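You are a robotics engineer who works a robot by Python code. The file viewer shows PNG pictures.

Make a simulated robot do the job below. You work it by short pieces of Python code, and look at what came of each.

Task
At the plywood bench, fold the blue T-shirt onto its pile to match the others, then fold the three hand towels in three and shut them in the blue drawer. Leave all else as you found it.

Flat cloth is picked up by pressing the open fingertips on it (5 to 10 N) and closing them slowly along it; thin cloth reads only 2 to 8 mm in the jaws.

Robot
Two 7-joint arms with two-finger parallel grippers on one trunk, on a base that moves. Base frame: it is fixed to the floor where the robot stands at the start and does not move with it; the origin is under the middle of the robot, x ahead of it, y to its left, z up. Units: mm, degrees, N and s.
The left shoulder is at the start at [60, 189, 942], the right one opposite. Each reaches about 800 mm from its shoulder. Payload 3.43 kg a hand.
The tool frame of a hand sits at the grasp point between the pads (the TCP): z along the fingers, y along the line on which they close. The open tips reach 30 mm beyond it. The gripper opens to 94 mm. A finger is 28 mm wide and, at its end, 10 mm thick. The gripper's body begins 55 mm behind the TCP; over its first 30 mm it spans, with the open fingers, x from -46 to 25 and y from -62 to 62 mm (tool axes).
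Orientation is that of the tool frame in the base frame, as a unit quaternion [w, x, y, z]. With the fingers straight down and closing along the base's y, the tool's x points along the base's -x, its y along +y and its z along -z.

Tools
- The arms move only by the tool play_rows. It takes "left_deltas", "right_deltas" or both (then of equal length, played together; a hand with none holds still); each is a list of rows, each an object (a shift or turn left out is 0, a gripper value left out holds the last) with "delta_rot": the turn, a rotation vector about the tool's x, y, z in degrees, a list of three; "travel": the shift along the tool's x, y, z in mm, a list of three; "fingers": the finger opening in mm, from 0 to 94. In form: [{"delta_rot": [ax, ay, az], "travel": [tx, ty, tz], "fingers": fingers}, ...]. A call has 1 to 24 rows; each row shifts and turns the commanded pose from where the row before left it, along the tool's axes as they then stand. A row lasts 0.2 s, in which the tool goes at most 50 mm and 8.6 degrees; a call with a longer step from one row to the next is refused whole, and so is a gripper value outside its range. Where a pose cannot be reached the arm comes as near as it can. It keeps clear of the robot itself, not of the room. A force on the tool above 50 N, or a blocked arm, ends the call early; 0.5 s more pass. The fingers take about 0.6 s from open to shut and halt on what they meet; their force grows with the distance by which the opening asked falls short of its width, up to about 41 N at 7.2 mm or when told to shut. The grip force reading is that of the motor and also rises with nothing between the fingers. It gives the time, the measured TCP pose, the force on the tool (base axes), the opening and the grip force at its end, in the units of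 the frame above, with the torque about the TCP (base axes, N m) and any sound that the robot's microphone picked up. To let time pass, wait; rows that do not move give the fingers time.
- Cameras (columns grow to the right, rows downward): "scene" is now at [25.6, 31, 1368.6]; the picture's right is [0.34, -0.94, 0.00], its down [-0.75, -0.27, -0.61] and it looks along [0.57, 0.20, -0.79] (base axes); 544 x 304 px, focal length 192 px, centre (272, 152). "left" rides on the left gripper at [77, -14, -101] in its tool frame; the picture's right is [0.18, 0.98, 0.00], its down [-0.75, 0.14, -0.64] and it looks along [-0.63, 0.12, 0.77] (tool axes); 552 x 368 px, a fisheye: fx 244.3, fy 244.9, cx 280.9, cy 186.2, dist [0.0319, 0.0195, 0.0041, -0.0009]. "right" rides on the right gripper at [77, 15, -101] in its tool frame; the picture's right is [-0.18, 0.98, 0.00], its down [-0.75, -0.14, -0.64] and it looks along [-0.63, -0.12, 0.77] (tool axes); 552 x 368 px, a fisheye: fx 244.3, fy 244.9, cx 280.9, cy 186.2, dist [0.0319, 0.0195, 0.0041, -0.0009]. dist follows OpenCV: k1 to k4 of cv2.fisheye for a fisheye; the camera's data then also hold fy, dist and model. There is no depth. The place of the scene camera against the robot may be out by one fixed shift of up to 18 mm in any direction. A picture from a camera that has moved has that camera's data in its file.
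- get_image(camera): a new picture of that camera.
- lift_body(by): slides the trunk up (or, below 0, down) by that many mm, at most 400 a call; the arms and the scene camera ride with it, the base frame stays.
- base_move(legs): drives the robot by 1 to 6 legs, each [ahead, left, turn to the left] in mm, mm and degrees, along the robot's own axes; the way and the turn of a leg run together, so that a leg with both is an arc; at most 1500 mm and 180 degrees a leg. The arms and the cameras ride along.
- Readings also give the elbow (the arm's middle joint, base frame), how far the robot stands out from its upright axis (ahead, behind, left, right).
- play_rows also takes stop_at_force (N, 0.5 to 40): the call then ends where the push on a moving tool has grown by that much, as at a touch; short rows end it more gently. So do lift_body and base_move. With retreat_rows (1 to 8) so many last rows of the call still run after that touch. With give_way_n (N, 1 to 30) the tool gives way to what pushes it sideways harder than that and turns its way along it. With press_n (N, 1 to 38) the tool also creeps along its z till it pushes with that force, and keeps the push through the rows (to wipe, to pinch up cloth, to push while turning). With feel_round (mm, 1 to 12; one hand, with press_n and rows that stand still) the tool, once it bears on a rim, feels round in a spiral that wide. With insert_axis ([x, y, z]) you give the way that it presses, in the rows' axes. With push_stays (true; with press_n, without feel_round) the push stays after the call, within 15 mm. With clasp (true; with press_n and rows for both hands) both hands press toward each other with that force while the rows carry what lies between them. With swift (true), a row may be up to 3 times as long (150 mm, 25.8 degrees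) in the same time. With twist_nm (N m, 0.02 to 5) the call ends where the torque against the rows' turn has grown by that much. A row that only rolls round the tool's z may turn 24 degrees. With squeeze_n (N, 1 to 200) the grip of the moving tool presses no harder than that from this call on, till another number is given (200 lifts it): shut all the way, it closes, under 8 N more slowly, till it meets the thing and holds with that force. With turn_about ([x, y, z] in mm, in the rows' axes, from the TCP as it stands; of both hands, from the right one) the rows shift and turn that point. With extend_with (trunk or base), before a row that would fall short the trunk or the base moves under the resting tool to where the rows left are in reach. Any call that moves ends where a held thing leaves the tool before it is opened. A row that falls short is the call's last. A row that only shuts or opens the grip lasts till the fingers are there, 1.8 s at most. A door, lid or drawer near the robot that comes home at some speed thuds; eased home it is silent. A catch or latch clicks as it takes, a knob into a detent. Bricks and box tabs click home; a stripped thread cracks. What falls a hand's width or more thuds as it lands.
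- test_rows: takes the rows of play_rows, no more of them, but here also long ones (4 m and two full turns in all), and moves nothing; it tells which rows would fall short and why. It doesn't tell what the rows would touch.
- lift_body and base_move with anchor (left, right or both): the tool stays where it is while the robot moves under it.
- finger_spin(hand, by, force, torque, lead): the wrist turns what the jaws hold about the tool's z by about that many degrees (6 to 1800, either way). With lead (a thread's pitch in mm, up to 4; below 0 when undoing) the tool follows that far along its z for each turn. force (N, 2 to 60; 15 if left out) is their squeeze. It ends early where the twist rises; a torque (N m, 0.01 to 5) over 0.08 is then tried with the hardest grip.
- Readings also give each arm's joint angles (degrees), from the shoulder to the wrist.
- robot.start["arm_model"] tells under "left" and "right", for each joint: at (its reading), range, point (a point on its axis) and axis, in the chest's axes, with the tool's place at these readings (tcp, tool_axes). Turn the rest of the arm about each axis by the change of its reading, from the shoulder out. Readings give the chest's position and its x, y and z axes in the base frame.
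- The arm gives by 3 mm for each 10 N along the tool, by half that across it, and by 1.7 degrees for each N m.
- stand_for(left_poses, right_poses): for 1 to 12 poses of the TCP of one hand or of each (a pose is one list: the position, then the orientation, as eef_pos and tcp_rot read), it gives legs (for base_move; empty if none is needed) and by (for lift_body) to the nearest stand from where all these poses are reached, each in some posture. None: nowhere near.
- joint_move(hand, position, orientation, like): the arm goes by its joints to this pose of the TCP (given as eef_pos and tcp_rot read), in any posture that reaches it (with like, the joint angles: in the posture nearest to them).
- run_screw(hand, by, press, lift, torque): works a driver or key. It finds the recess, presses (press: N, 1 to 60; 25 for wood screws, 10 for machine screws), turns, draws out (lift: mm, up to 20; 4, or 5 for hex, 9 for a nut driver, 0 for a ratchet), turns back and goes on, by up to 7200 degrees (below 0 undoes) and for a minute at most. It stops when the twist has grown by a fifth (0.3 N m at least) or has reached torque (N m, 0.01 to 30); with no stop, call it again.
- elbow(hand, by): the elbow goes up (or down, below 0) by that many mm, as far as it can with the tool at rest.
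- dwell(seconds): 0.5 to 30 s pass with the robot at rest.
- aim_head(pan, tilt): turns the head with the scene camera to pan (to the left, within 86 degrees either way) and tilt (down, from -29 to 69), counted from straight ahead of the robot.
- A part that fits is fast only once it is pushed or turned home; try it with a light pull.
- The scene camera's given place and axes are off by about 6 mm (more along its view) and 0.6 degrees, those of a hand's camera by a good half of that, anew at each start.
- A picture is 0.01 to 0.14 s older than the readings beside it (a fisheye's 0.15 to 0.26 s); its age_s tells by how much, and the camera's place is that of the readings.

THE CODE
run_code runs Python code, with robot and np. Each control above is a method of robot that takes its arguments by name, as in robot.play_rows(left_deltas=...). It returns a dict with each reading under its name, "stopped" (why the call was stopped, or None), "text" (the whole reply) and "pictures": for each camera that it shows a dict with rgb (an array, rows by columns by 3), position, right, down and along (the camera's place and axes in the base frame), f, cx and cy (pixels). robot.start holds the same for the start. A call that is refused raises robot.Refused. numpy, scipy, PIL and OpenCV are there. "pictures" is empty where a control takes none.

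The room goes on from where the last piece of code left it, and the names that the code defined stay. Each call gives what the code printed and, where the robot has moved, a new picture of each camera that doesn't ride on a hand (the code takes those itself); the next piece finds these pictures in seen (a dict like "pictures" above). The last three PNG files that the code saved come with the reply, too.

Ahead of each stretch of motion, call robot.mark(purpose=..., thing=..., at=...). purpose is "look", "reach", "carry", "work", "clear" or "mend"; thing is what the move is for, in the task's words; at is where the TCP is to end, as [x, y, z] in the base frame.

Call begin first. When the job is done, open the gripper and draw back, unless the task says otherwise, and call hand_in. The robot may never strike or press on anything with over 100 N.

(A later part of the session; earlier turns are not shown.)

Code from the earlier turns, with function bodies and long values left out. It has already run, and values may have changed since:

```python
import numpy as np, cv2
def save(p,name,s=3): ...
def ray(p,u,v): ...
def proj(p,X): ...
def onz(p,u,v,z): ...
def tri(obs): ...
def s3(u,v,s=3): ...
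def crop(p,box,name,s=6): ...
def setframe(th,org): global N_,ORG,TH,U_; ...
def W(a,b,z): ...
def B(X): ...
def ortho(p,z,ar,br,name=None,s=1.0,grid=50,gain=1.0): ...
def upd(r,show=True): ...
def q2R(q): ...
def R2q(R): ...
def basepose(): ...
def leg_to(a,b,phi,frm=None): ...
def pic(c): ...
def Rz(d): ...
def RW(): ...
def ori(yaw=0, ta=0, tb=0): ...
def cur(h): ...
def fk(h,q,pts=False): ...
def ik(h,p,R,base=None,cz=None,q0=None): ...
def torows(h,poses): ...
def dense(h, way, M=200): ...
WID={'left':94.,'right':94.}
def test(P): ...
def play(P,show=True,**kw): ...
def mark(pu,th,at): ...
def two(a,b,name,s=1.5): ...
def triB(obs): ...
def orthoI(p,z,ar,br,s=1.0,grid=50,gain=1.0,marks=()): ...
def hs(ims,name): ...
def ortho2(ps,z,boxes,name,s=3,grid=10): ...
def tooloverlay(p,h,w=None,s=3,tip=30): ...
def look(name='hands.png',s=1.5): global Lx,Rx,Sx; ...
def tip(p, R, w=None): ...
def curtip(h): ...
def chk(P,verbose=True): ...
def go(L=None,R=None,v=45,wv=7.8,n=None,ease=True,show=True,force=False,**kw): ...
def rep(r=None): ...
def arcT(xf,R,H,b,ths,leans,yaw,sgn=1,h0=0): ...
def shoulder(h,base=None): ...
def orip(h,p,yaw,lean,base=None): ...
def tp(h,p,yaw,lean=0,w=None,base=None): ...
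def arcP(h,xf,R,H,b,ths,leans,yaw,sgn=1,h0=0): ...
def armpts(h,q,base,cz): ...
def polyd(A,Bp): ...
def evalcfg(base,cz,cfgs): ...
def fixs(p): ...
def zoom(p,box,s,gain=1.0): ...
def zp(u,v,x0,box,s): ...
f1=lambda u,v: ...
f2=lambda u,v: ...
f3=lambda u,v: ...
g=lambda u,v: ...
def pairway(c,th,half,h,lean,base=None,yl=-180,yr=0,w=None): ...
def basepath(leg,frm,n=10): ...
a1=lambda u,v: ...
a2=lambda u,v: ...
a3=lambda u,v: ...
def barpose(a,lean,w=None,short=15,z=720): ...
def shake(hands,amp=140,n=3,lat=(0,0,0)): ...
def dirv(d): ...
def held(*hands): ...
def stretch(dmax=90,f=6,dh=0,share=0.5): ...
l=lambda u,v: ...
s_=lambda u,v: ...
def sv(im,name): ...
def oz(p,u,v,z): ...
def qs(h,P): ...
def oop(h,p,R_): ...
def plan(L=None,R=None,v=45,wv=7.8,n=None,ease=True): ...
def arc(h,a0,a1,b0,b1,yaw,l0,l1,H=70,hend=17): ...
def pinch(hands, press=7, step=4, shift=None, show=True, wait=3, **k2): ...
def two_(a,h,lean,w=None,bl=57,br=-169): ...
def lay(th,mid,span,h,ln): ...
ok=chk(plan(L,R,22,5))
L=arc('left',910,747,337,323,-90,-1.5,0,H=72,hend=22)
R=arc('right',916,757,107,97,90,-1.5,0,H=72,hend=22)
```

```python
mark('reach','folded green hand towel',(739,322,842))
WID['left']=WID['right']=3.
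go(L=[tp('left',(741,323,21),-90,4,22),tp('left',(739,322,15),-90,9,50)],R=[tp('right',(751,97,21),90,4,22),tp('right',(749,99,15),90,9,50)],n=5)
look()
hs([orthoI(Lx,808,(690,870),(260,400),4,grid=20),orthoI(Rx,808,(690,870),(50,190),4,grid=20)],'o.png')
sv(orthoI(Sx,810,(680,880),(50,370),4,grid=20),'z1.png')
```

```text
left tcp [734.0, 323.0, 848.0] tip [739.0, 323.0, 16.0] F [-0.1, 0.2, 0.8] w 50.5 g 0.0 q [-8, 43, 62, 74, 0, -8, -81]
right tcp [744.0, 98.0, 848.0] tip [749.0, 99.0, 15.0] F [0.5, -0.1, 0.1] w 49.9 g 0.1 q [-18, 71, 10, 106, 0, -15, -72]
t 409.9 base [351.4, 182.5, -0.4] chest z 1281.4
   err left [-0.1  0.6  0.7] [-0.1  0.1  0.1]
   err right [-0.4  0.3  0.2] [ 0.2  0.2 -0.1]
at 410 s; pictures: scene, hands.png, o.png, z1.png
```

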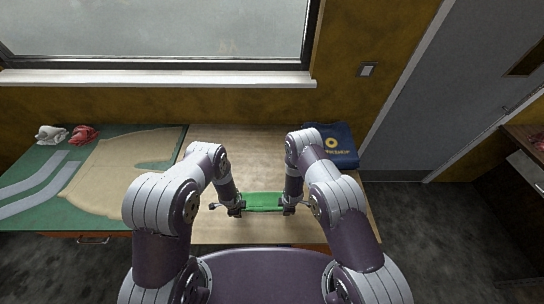

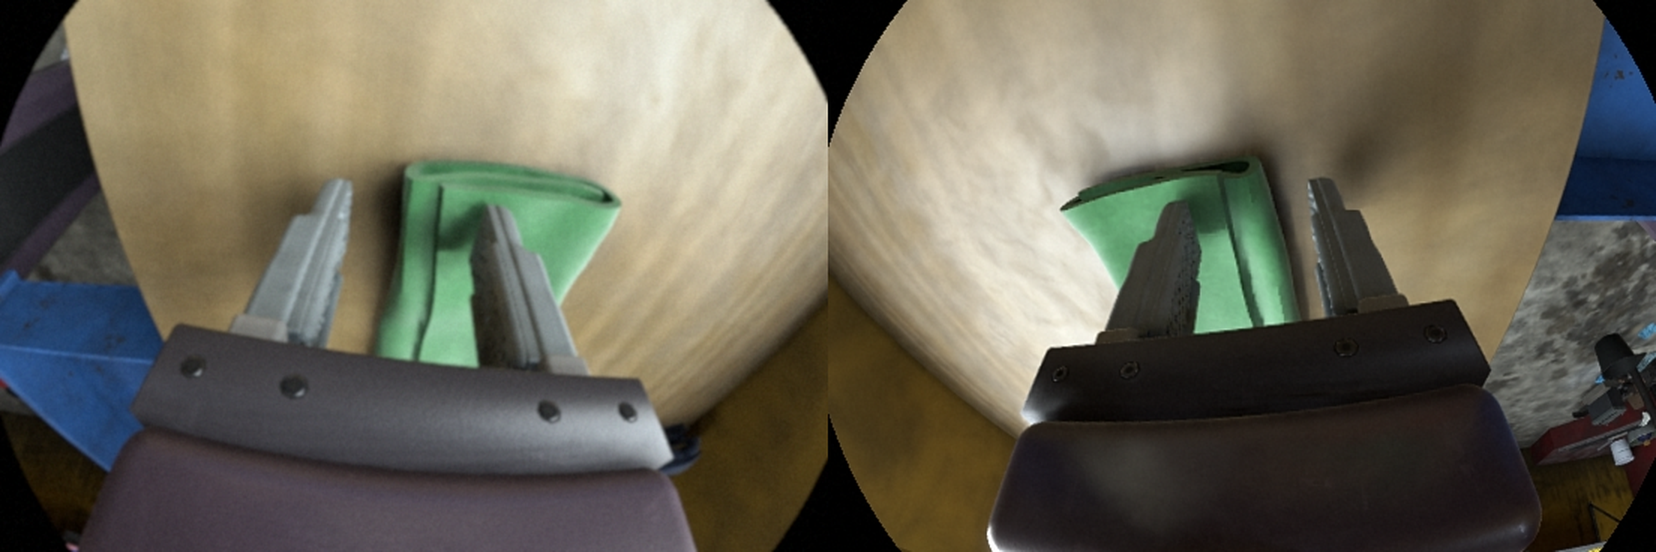

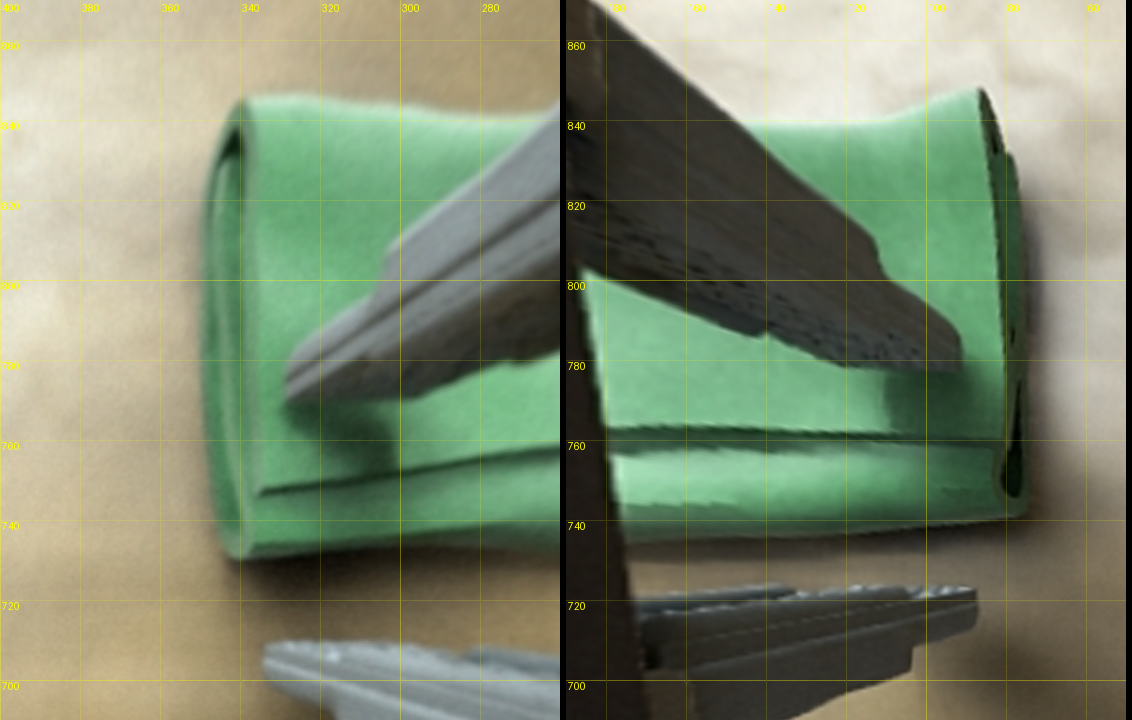

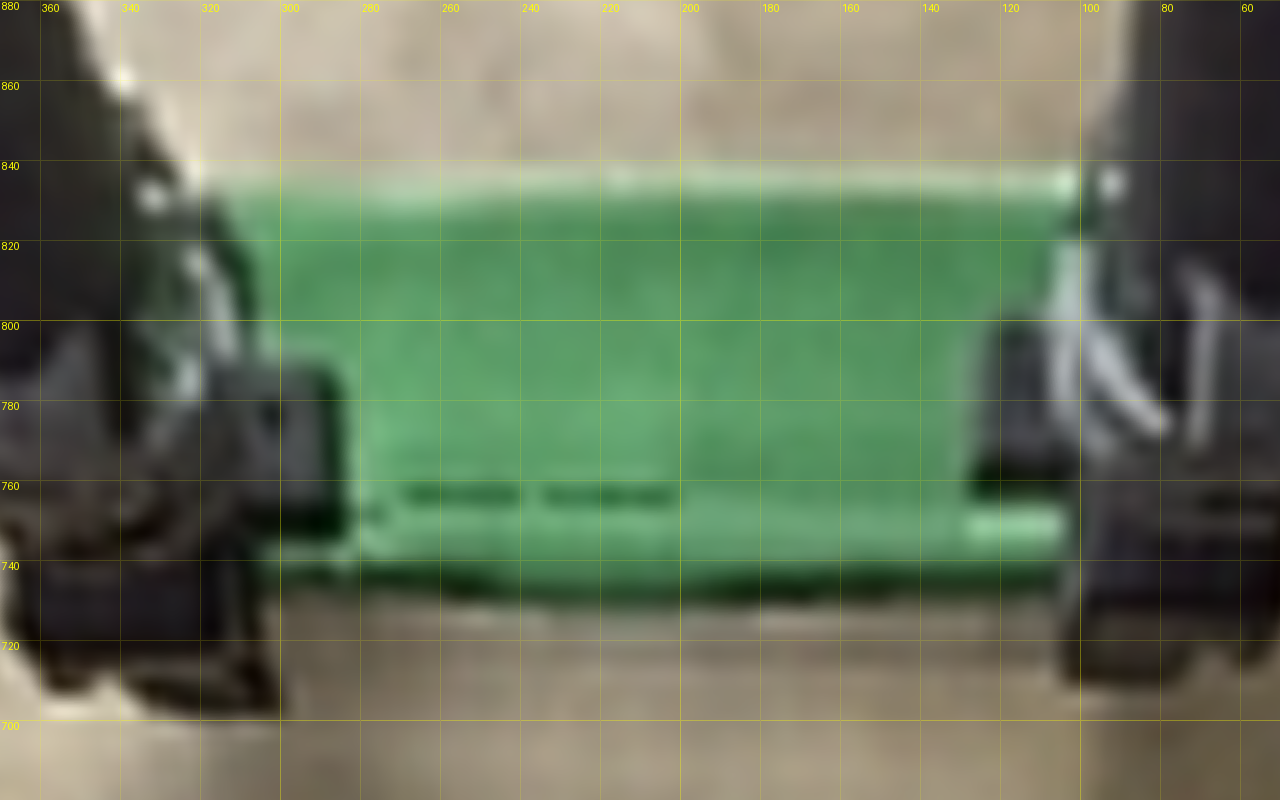

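```python
go(L=[tp('left',(744,322,11),-90,9)],R=[tp('right',(754,99,11),90,9)],n=1,show=False)
mark('carry','folded green hand towel',(450,55,730))
r=pinch(['left','right'],press=7,shift={'left':(10,0,1.6),'right':(10,0,1.6)},squeeze_n=35)
look()
hs([zoom(Lx,(230,80,430,245),4,1.1),zoom(Rx,(150,75,350,240),4,1.3)],'z1.png')
```

```text
STOPPED: stopped in row 14 (left hand): the held thing left the tool; the commanded pose is now the measured one
left tcp [749.0, 321.0, 838.0] tip [753.0, 321.0, 6.0] F [-0.6, -1.1, 3.2] w 12.2 g 1.1 q [-8, 47, 60, 70, -1, -6, -81]
right tcp [759.0, 99.0, 842.0] tip [764.0, 100.0, 9.0] F [-0.3, -0.9, 6.8] w 9.6 g 11.2 q [-18, 73, 9, 102, 0, -13, -74]
t 416.2 base [351.4, 182.5, -0.4] chest z 1281.1
  | stopped in row 14 (left hand): the held thing left the tool; the commanded pose is now the measured one
at 416 s; pictures: scene, hands.png, z1.png
```

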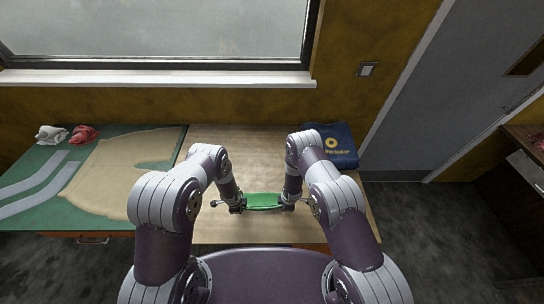

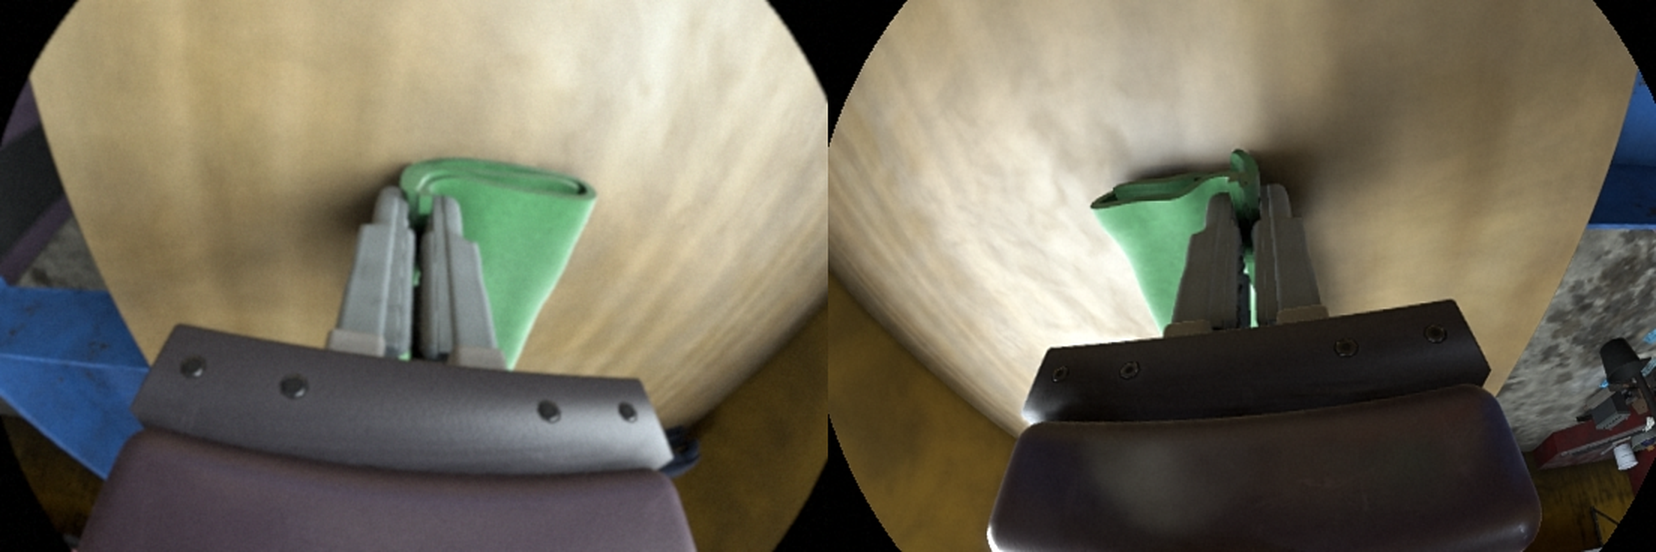

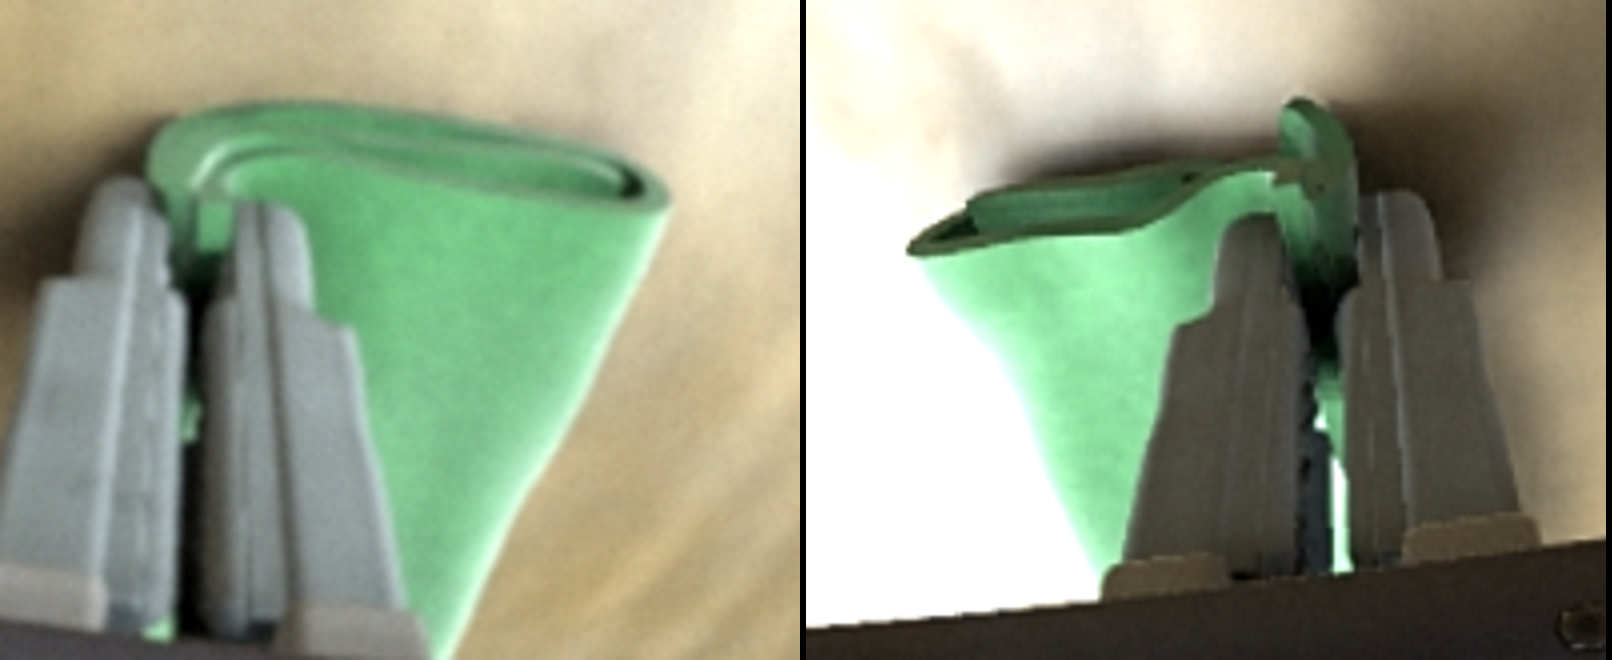

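```python
r=robot.play_rows(left_deltas=[{'fingers':0.}]*2,right_deltas=[{'fingers':0.}]*2,squeeze_n=35); upd(r)
look()
hs([zoom(Lx,(230,80,430,245),4,1.1),zoom(Rx,(150,75,350,240),4,1.3)],'z1.png')
```

```text
left tcp [748.0, 320.0, 840.0] tip [753.0, 320.0, 7.0] F [0.1, -0.6, 5.0] w 6.4 g 36.0 q [-8, 47, 60, 70, -2, -6, -80]
right tcp [760.0, 99.0, 842.0] tip [765.0, 100.0, 10.0] F [1.2, -0.3, 7.8] w 7.2 g 32.1 q [-18, 73, 9, 102, 2, -13, -75]
t 417.1 base [351.5, 182.5, -0.4] chest z 1281.4
at 417 s; pictures: scene, hands.png, z1.png
```

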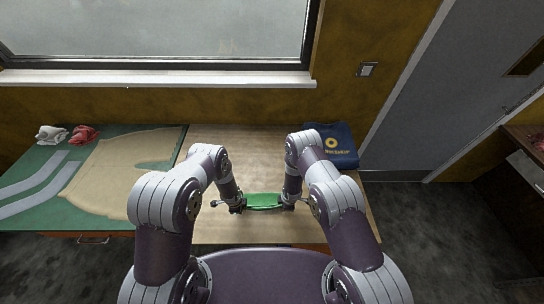

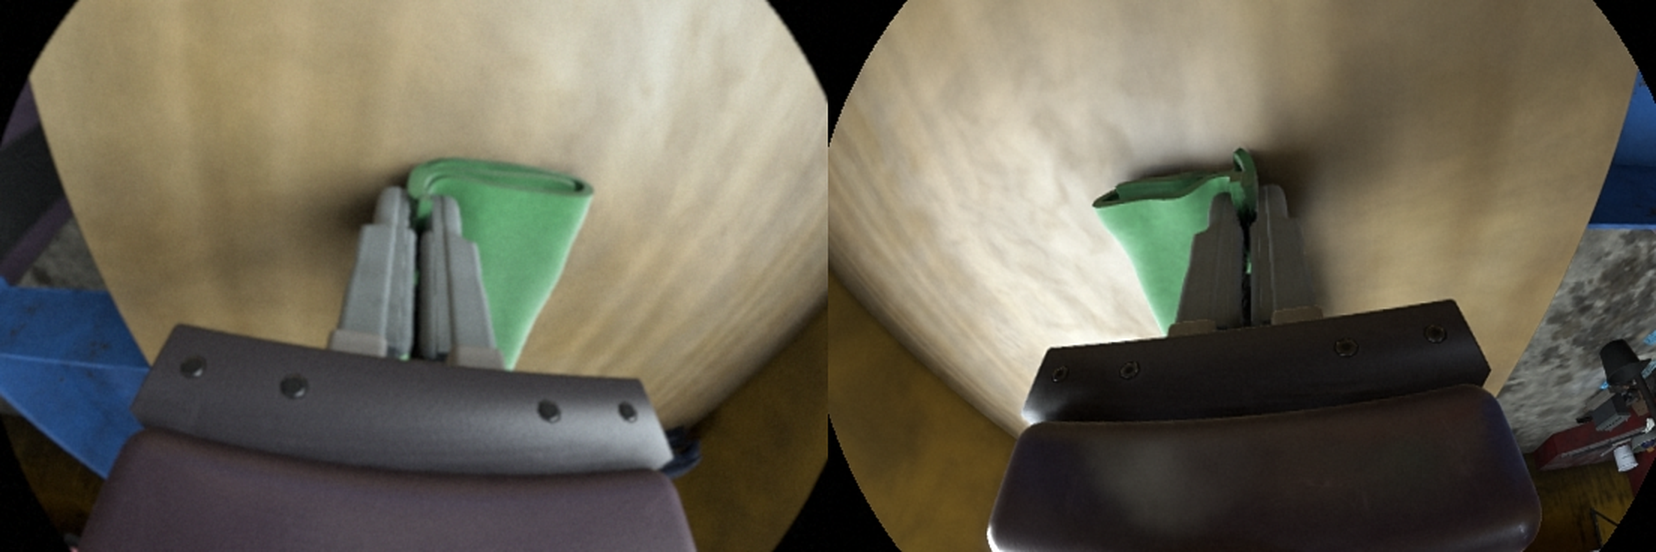

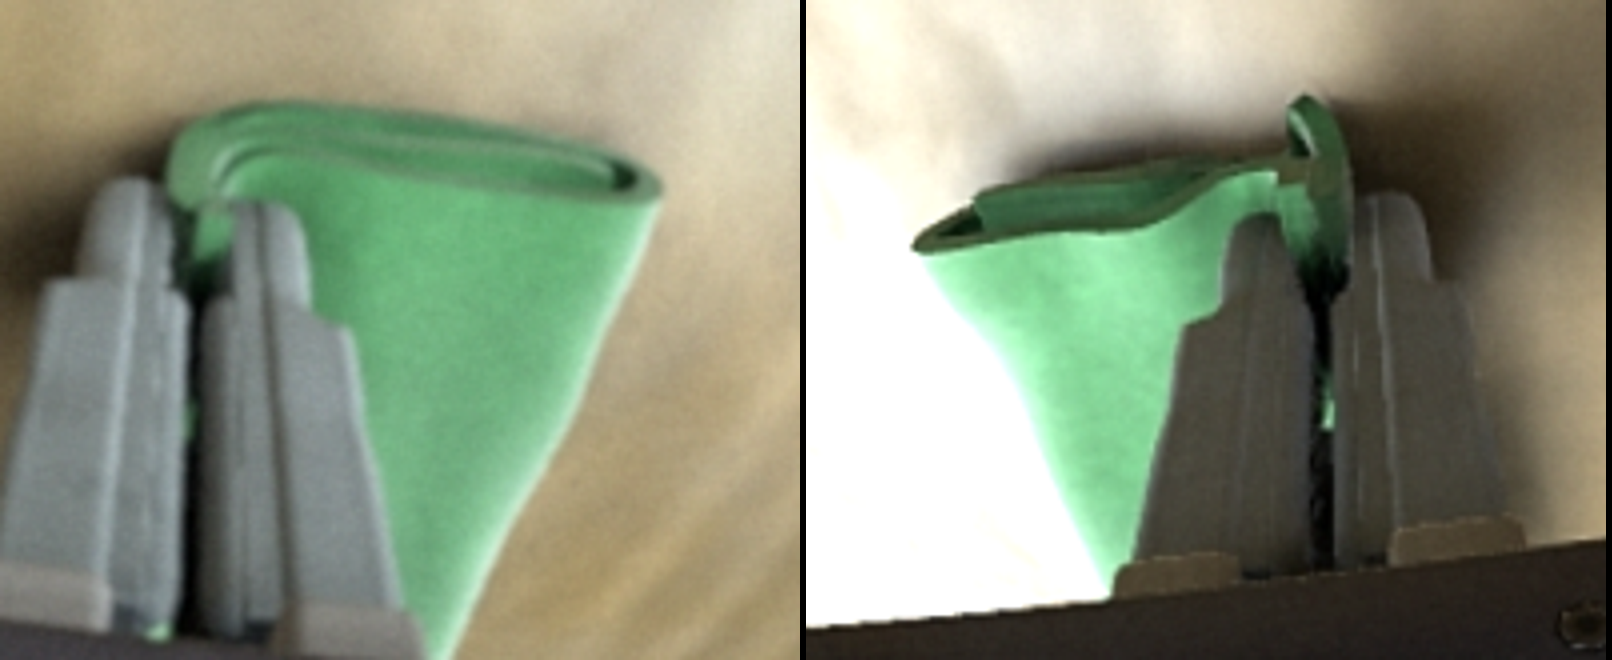

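```python
go(L=[tp('left',(756,321,50),-90,13),tp('left',(750,321,115),-90,16)],R=[tp('right',(762,99,50),90,13),tp('right',(750,98,115),90,16)],v=25)
look()
hs([zoom(Lx,(200,40,400,225),4,1.1),zoom(Rx,(180,35,380,220),4,1.3)],'z1.png')
sv(zoom(Sx,(210,165,320,230),11,1.2),'z2.png')
```

```text
left tcp [742.0, 323.0, 945.0] tip [750.0, 322.0, 113.0] F [0.2, -0.9, 0.5] w 6.1 g 35.1 q [-8, 21, 64, 91, 1, -11, -82]
right tcp [741.0, 95.0, 944.0] tip [749.0, 98.0, 112.0] F [0.8, 0.6, -0.1] w 6.7 g 35.7 q [-18, 52, 13, 122, -1, -22, -72]
t 419.0 base [351.4, 182.5, -0.4] chest z 1281.2
   err left [ 0.1  0.6 -1.6] [0.  0.1 0. ]
   err right [-1.  -0.5 -3.1] [0.4 0.4 0.1]
at 419 s; pictures: scene, hands.png, z1.png, z2.png
```

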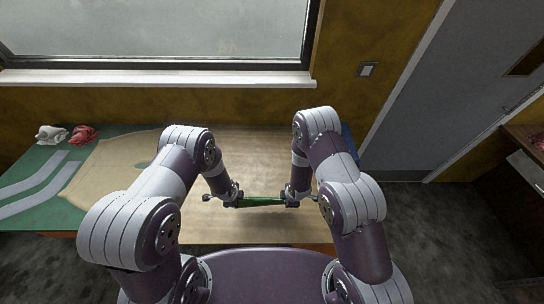

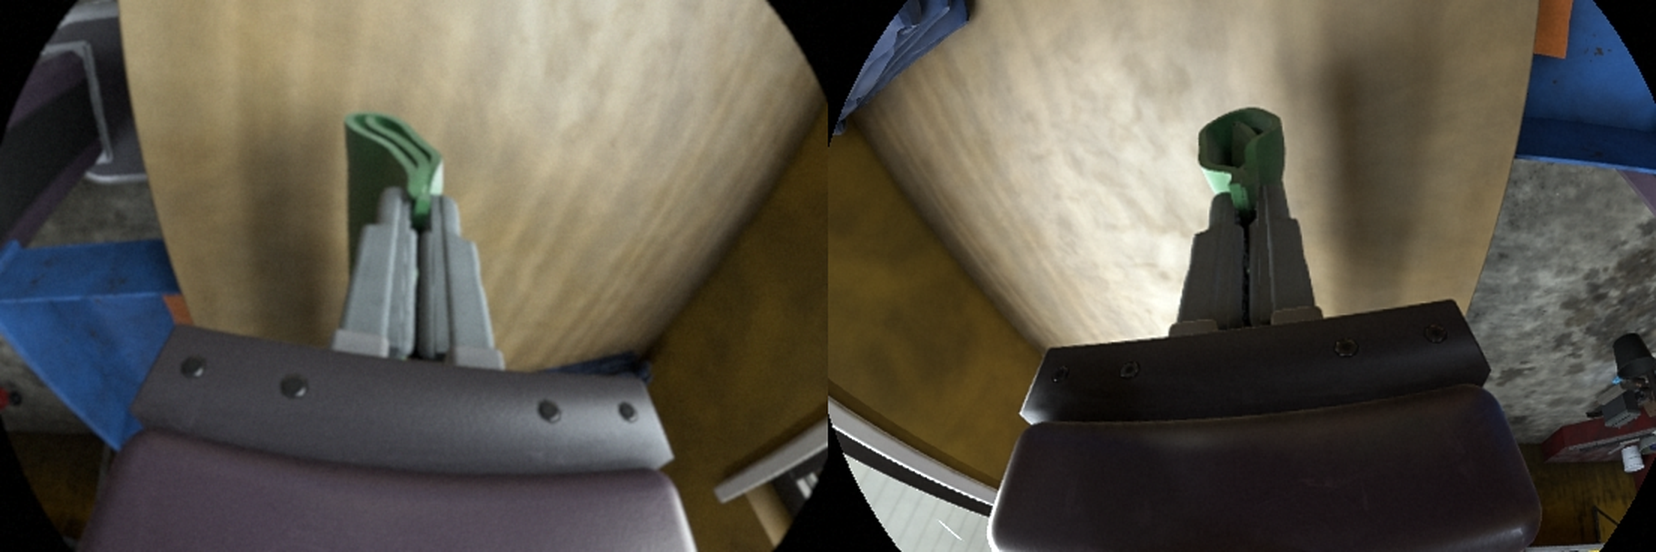

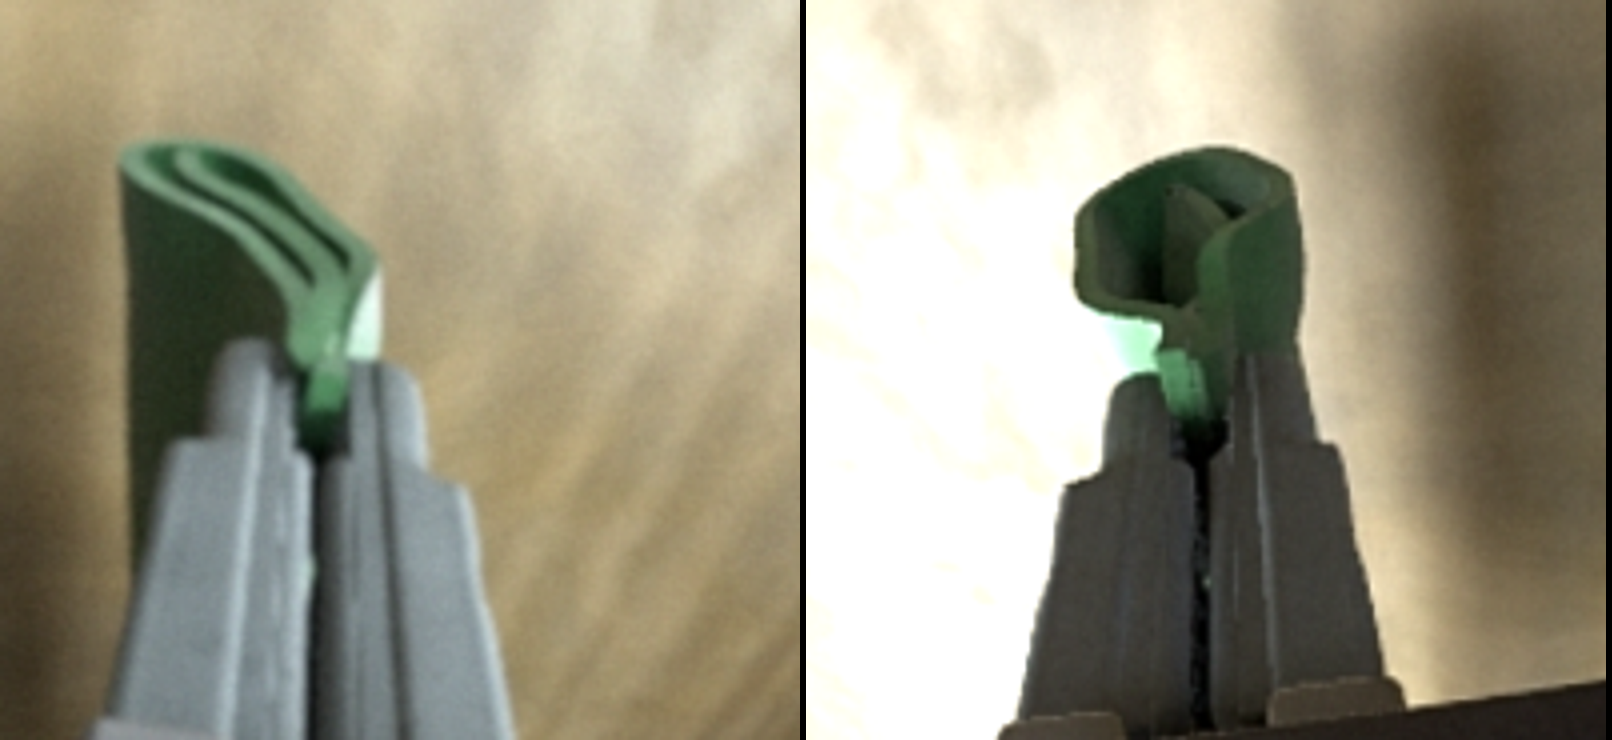

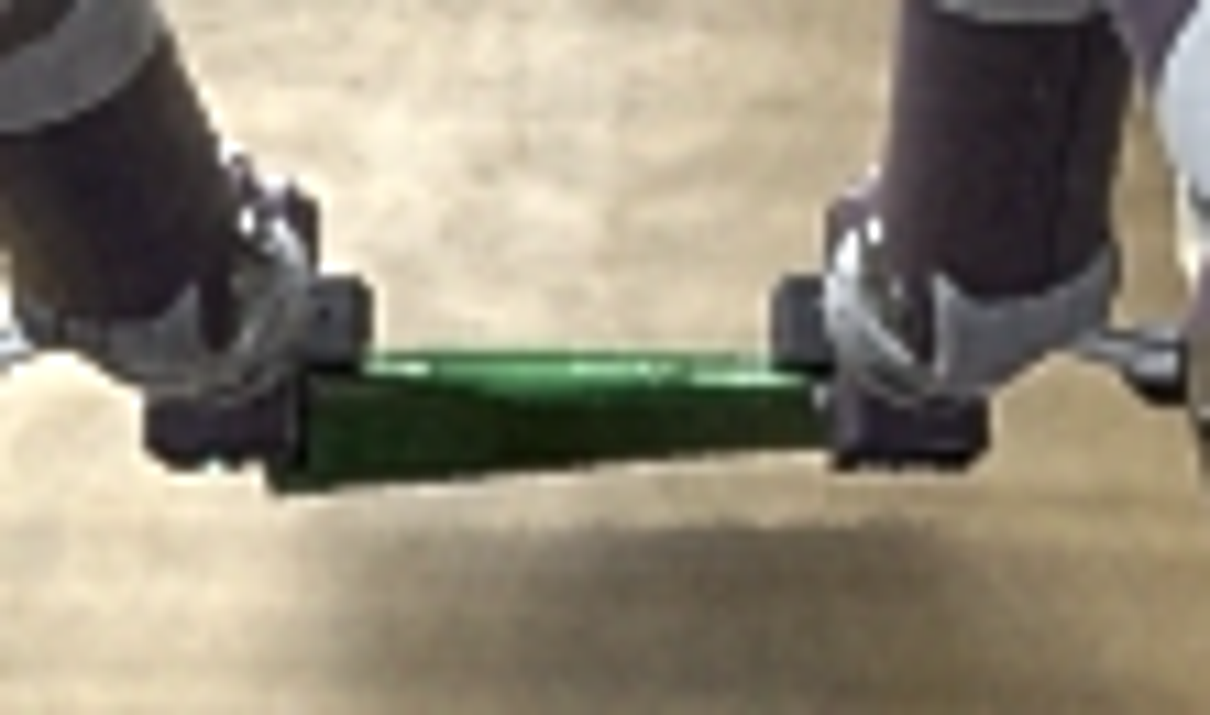

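```python
r=robot.base_move(legs=[leg_to(100,-84,0)]); upd(r,False)
r=robot.lift_body(by=-95); upd(r)
look()
```

```text
left tcp [487.0, 68.0, 851.0] tip [495.0, 67.0, 19.0] F [-0.2, -0.7, 0.5] w 6.1 g 34.7 q [-8, 20, 65, 90, 1, -12, -82]
right tcp [489.0, -159.0, 850.0] tip [497.0, -157.0, 18.0] F [0.3, 0.9, 0.1] w 6.7 g 35.0 q [-18, 52, 13, 121, 0, -23, -72]
t 424.3 base [98.0, -77.5, 0.3] chest z 1188.0
at 425 s; pictures: scene, hands.png
```

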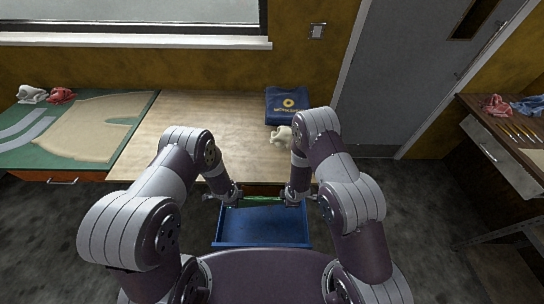

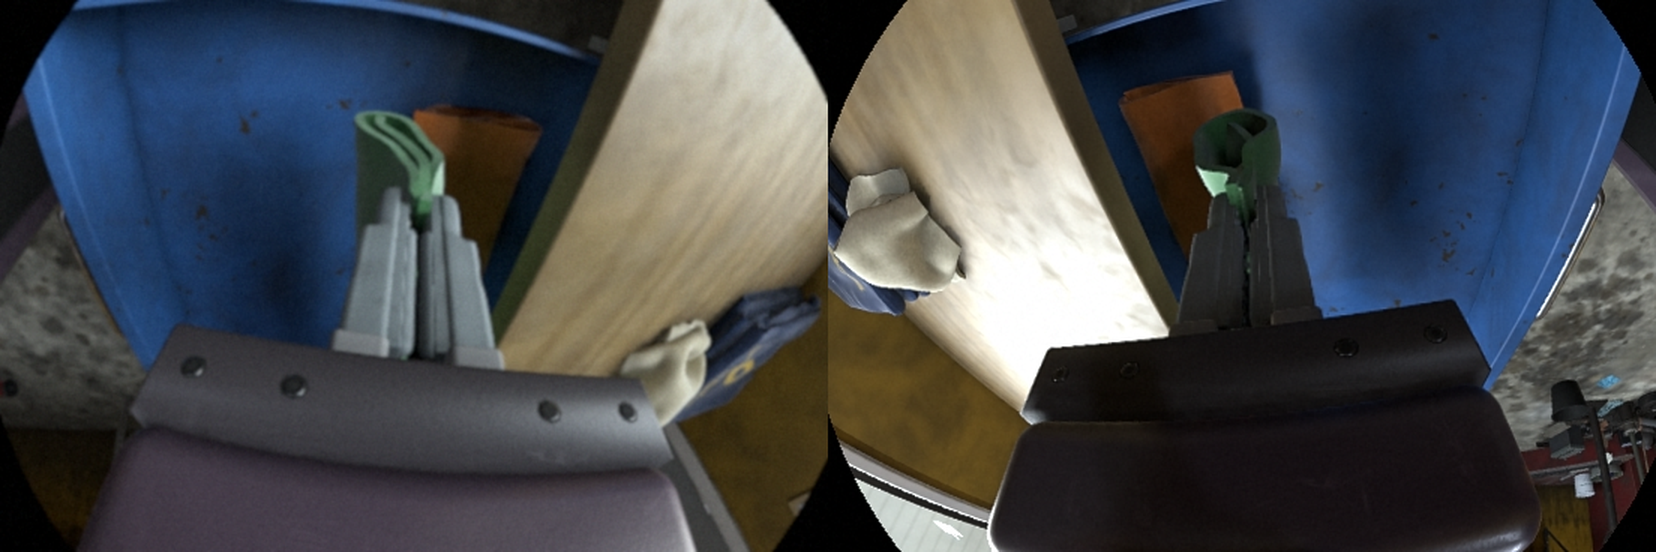

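```python
def tw(a,h,lean,w=None): return two_(a,h,lean,w,bl=57,br=-166)
way=[tw(492,-36,25),tw(465,-62,20),tw(432,-88,13),tw(412,-100,8)]
L,R=map(list,zip(*way))
go(L=L,R=R,v=26)
look()
hs([orthoI(p,690,(320,680),(-260,140),2,grid=20,gain=1.0) for p in (Lx,Rx)],'o.png')
```

```text
left tcp [408.0, 58.0, 733.0] tip [412.0, 57.0, -100.0] F [0.2, -0.2, 1.7] w 5.8 g 33.4 q [-12, 43, 71, 77, 0, -19, -78]
right tcp [408.0, -167.0, 732.0] tip [412.0, -166.0, -101.0] F [0.7, 0.2, 1.7] w 6.7 g 35.3 q [-22, 71, 21, 110, 1, -31, -68]
t 427.0 base [98.0, -77.5, 0.3] chest z 1188.0
   err left [-0.3  0.3 -0.1] [-0.1 -0.3  0.2]
   err right [ 0.2  0.3 -0.9] [-0.  -0.5 -0.2]
at 427 s; pictures: scene, hands.png, o.png
```

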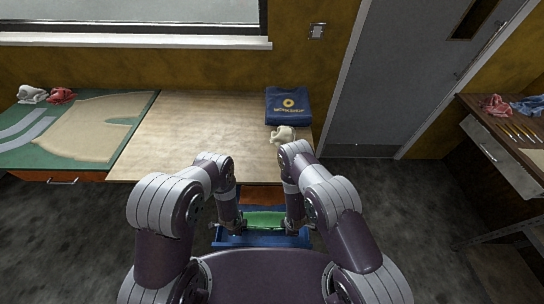

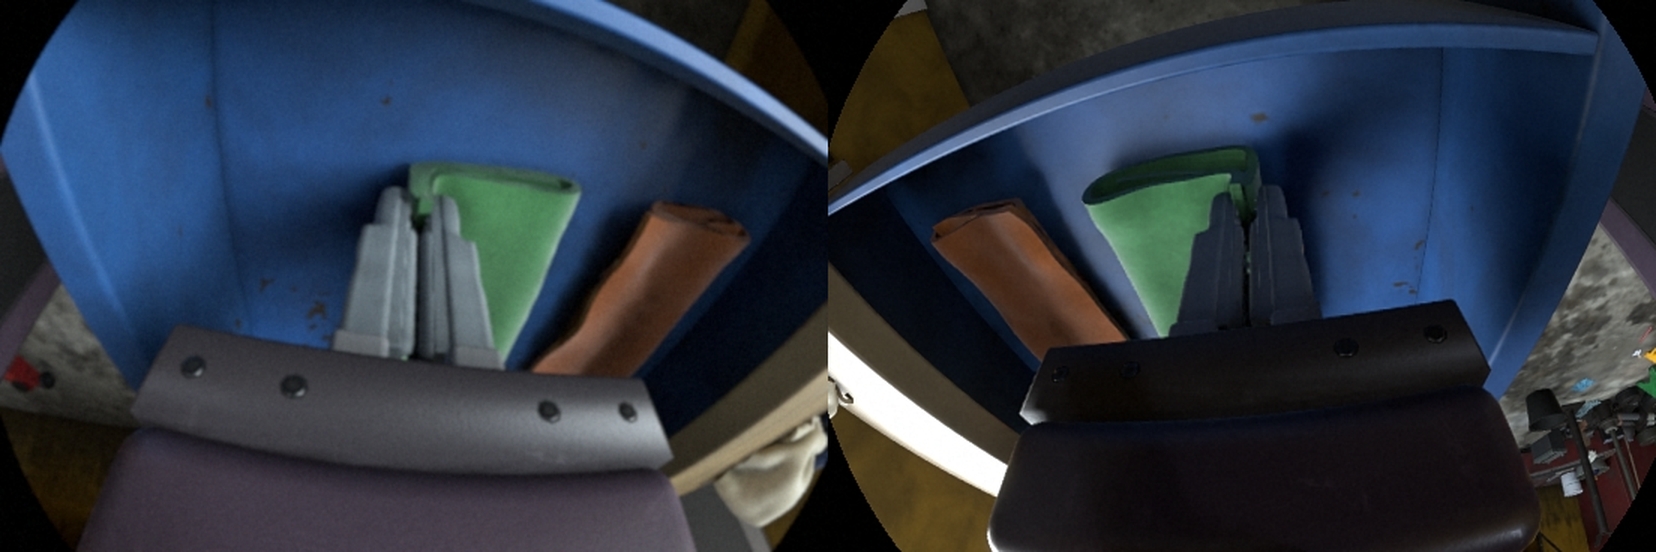

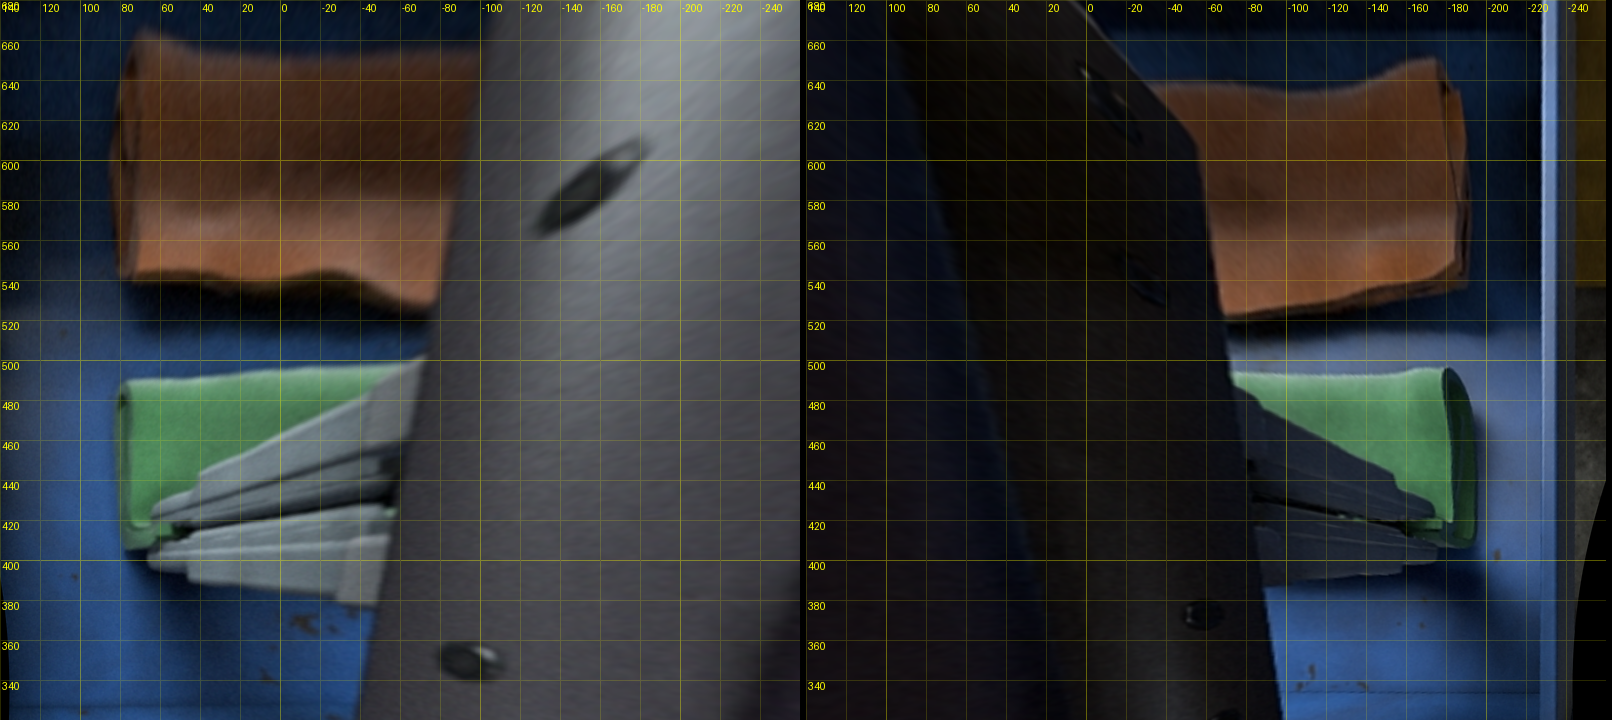

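```python
way=[tw(476,-101,16)]
L,R=map(list,zip(*way))
go(L=L,R=R,v=14)
look()
hs([orthoI(p,694,(380,720),(-260,140),2,grid=20,gain=1.0) for p in (Lx,Rx)],'o.png')
sv(np.hstack([zoom(Lx,(250,80,500,260),3,2),zoom(Rx,(60,70,310,250),3,2)]),'z1.png')
```

```text
left tcp [467.0, 58.0, 731.0] tip [475.0, 57.0, -101.0] F [-0.6, -0.2, 1.7] w 5.8 g 33.5 q [-10, 46, 68, 71, 1, -21, -81]
right tcp [469.0, -168.0, 731.0] tip [476.0, -166.0, -101.0] F [0.4, 0.1, 1.1] w 6.7 g 35.3 q [-18, 72, 19, 105, 0, -32, -72]
t 428.7 base [98.0, -77.5, 0.3] chest z 1188.0
   err left [-0.7 -0.2 -0. ] [0.3 0.4 0. ]
   err right [0.5 0.3 0.2] [-0.1  0.7  0.1]
at 429 s; pictures: scene, hands.png, o.png, z1.png
```

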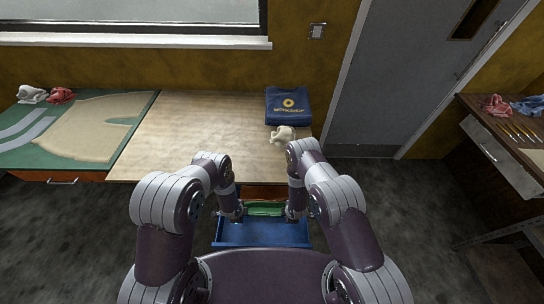

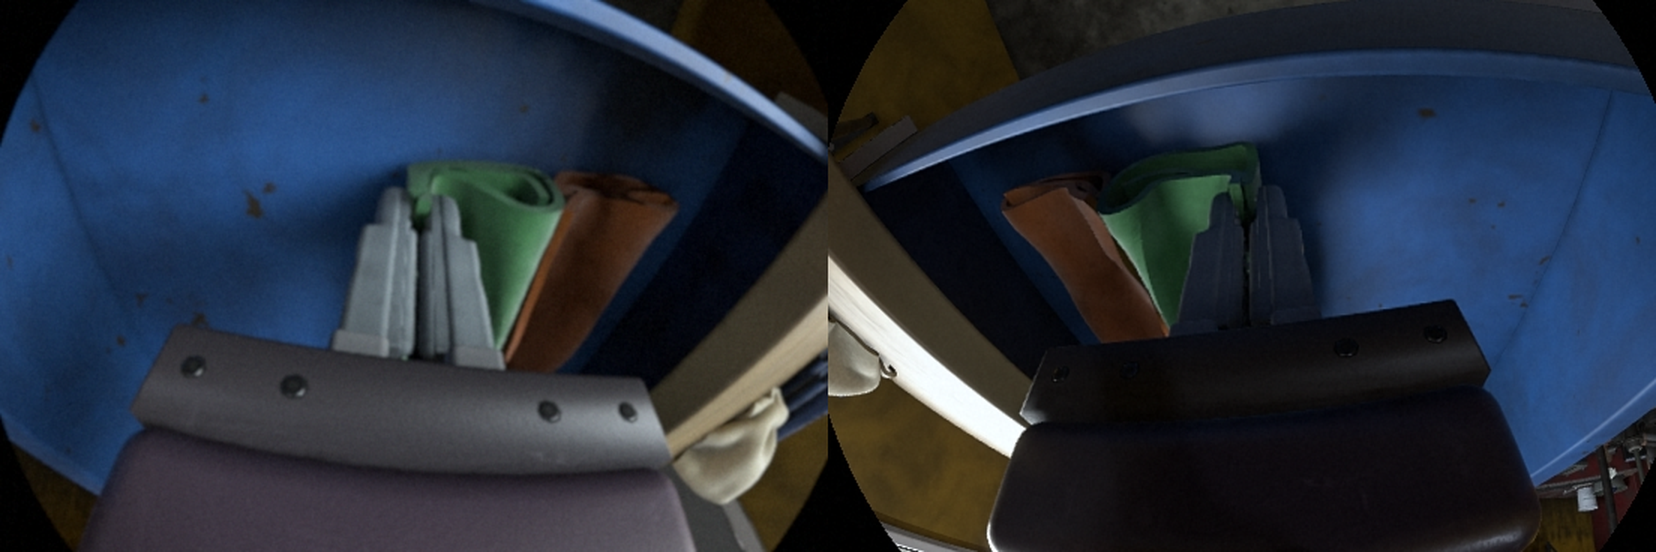

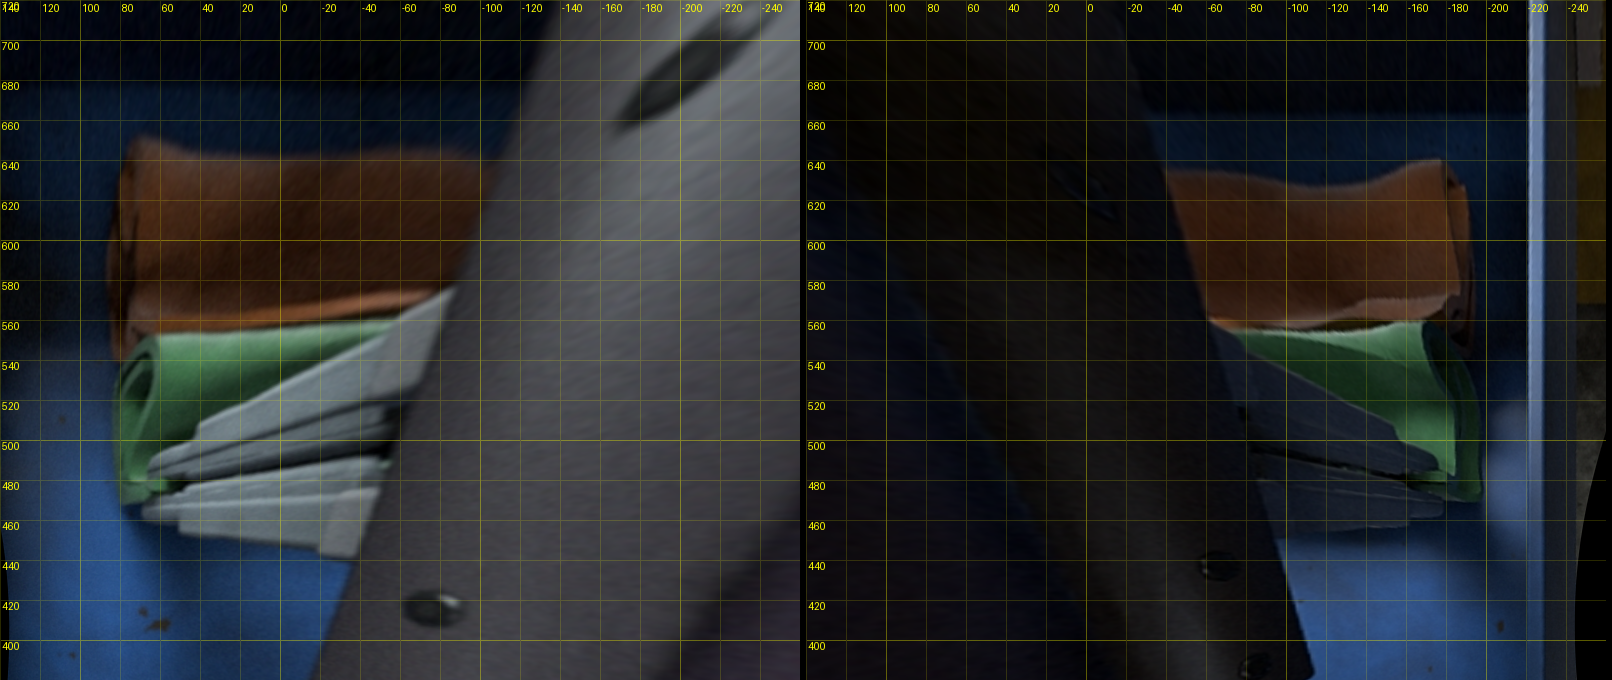

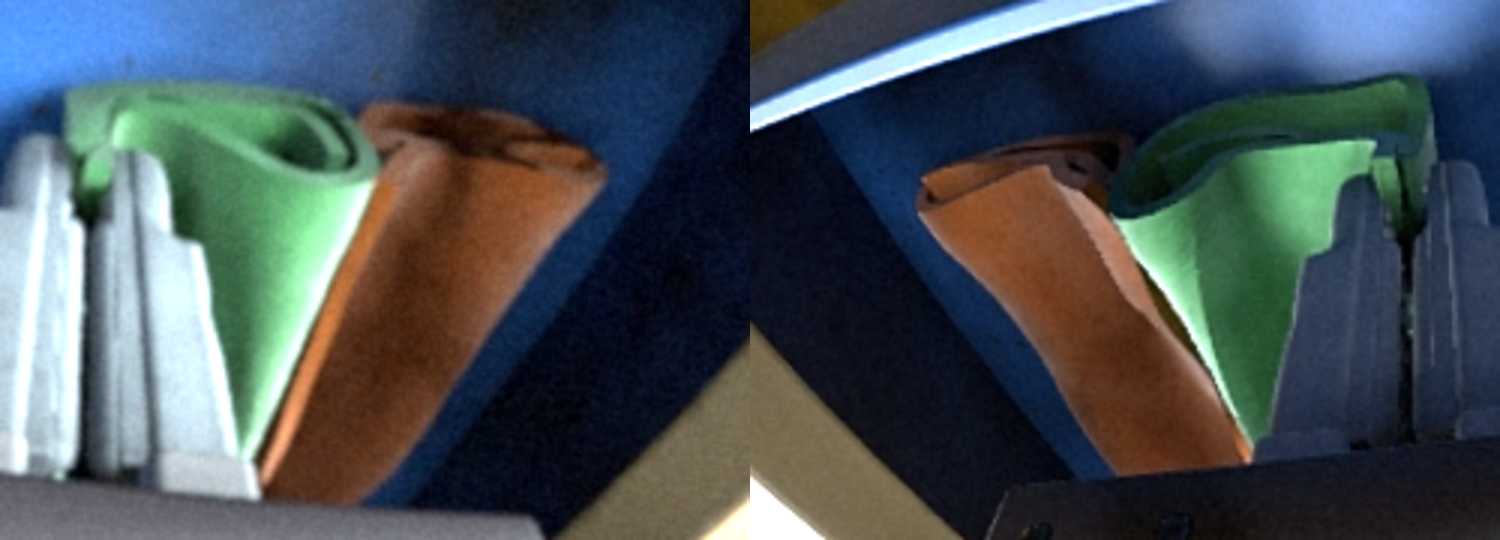

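```python
mark('clear','folded green hand towel',(440,57,830))
L,R=map(list,zip(*[tw(460,-100,14)])); go(L=L,R=R,v=10,show=False)
WID['left']=6.;WID['right']=7.
way=[tw(454,-97,14,22),tw(445,-90,14,32),tw(440,-45,13,34),tw(445,15,12,36)]
L,R=map(list,zip(*way))
go(L=L,R=R,v=24)
look()
hs([orthoI(p,694,(380,720),(-260,140),2,grid=20,gain=1.0) for p in (Lx,Rx)],'o.png')
sv(np.hstack([zoom(Lx,(200,40,420,260),4,1.8),zoom(Rx,(130,30,350,250),4,1.8)]),'z1.png')
```

```text
left tcp [439.0, 59.0, 847.0] tip [445.0, 58.0, 15.0] F [-0.3, 0.3, 0.6] w 36.0 g 0.2 q [-10, 18, 66, 97, -2, -14, -78]
right tcp [438.0, -167.0, 847.0] tip [444.0, -165.0, 15.0] F [0.3, -0.3, 0.1] w 35.7 g 0.1 q [-20, 49, 20, 125, 1, -26, -71]
t 431.3 base [98.0, -77.5, 0.3] chest z 1187.9
   err left [ 0.   1.2 -0.4] [-0.5 -0.1  0. ]
   err right [-0.7  0.7 -0.1] [-0.3 -0.3  0.1]
at 431 s; pictures: scene, hands.png, o.png, z1.png
```

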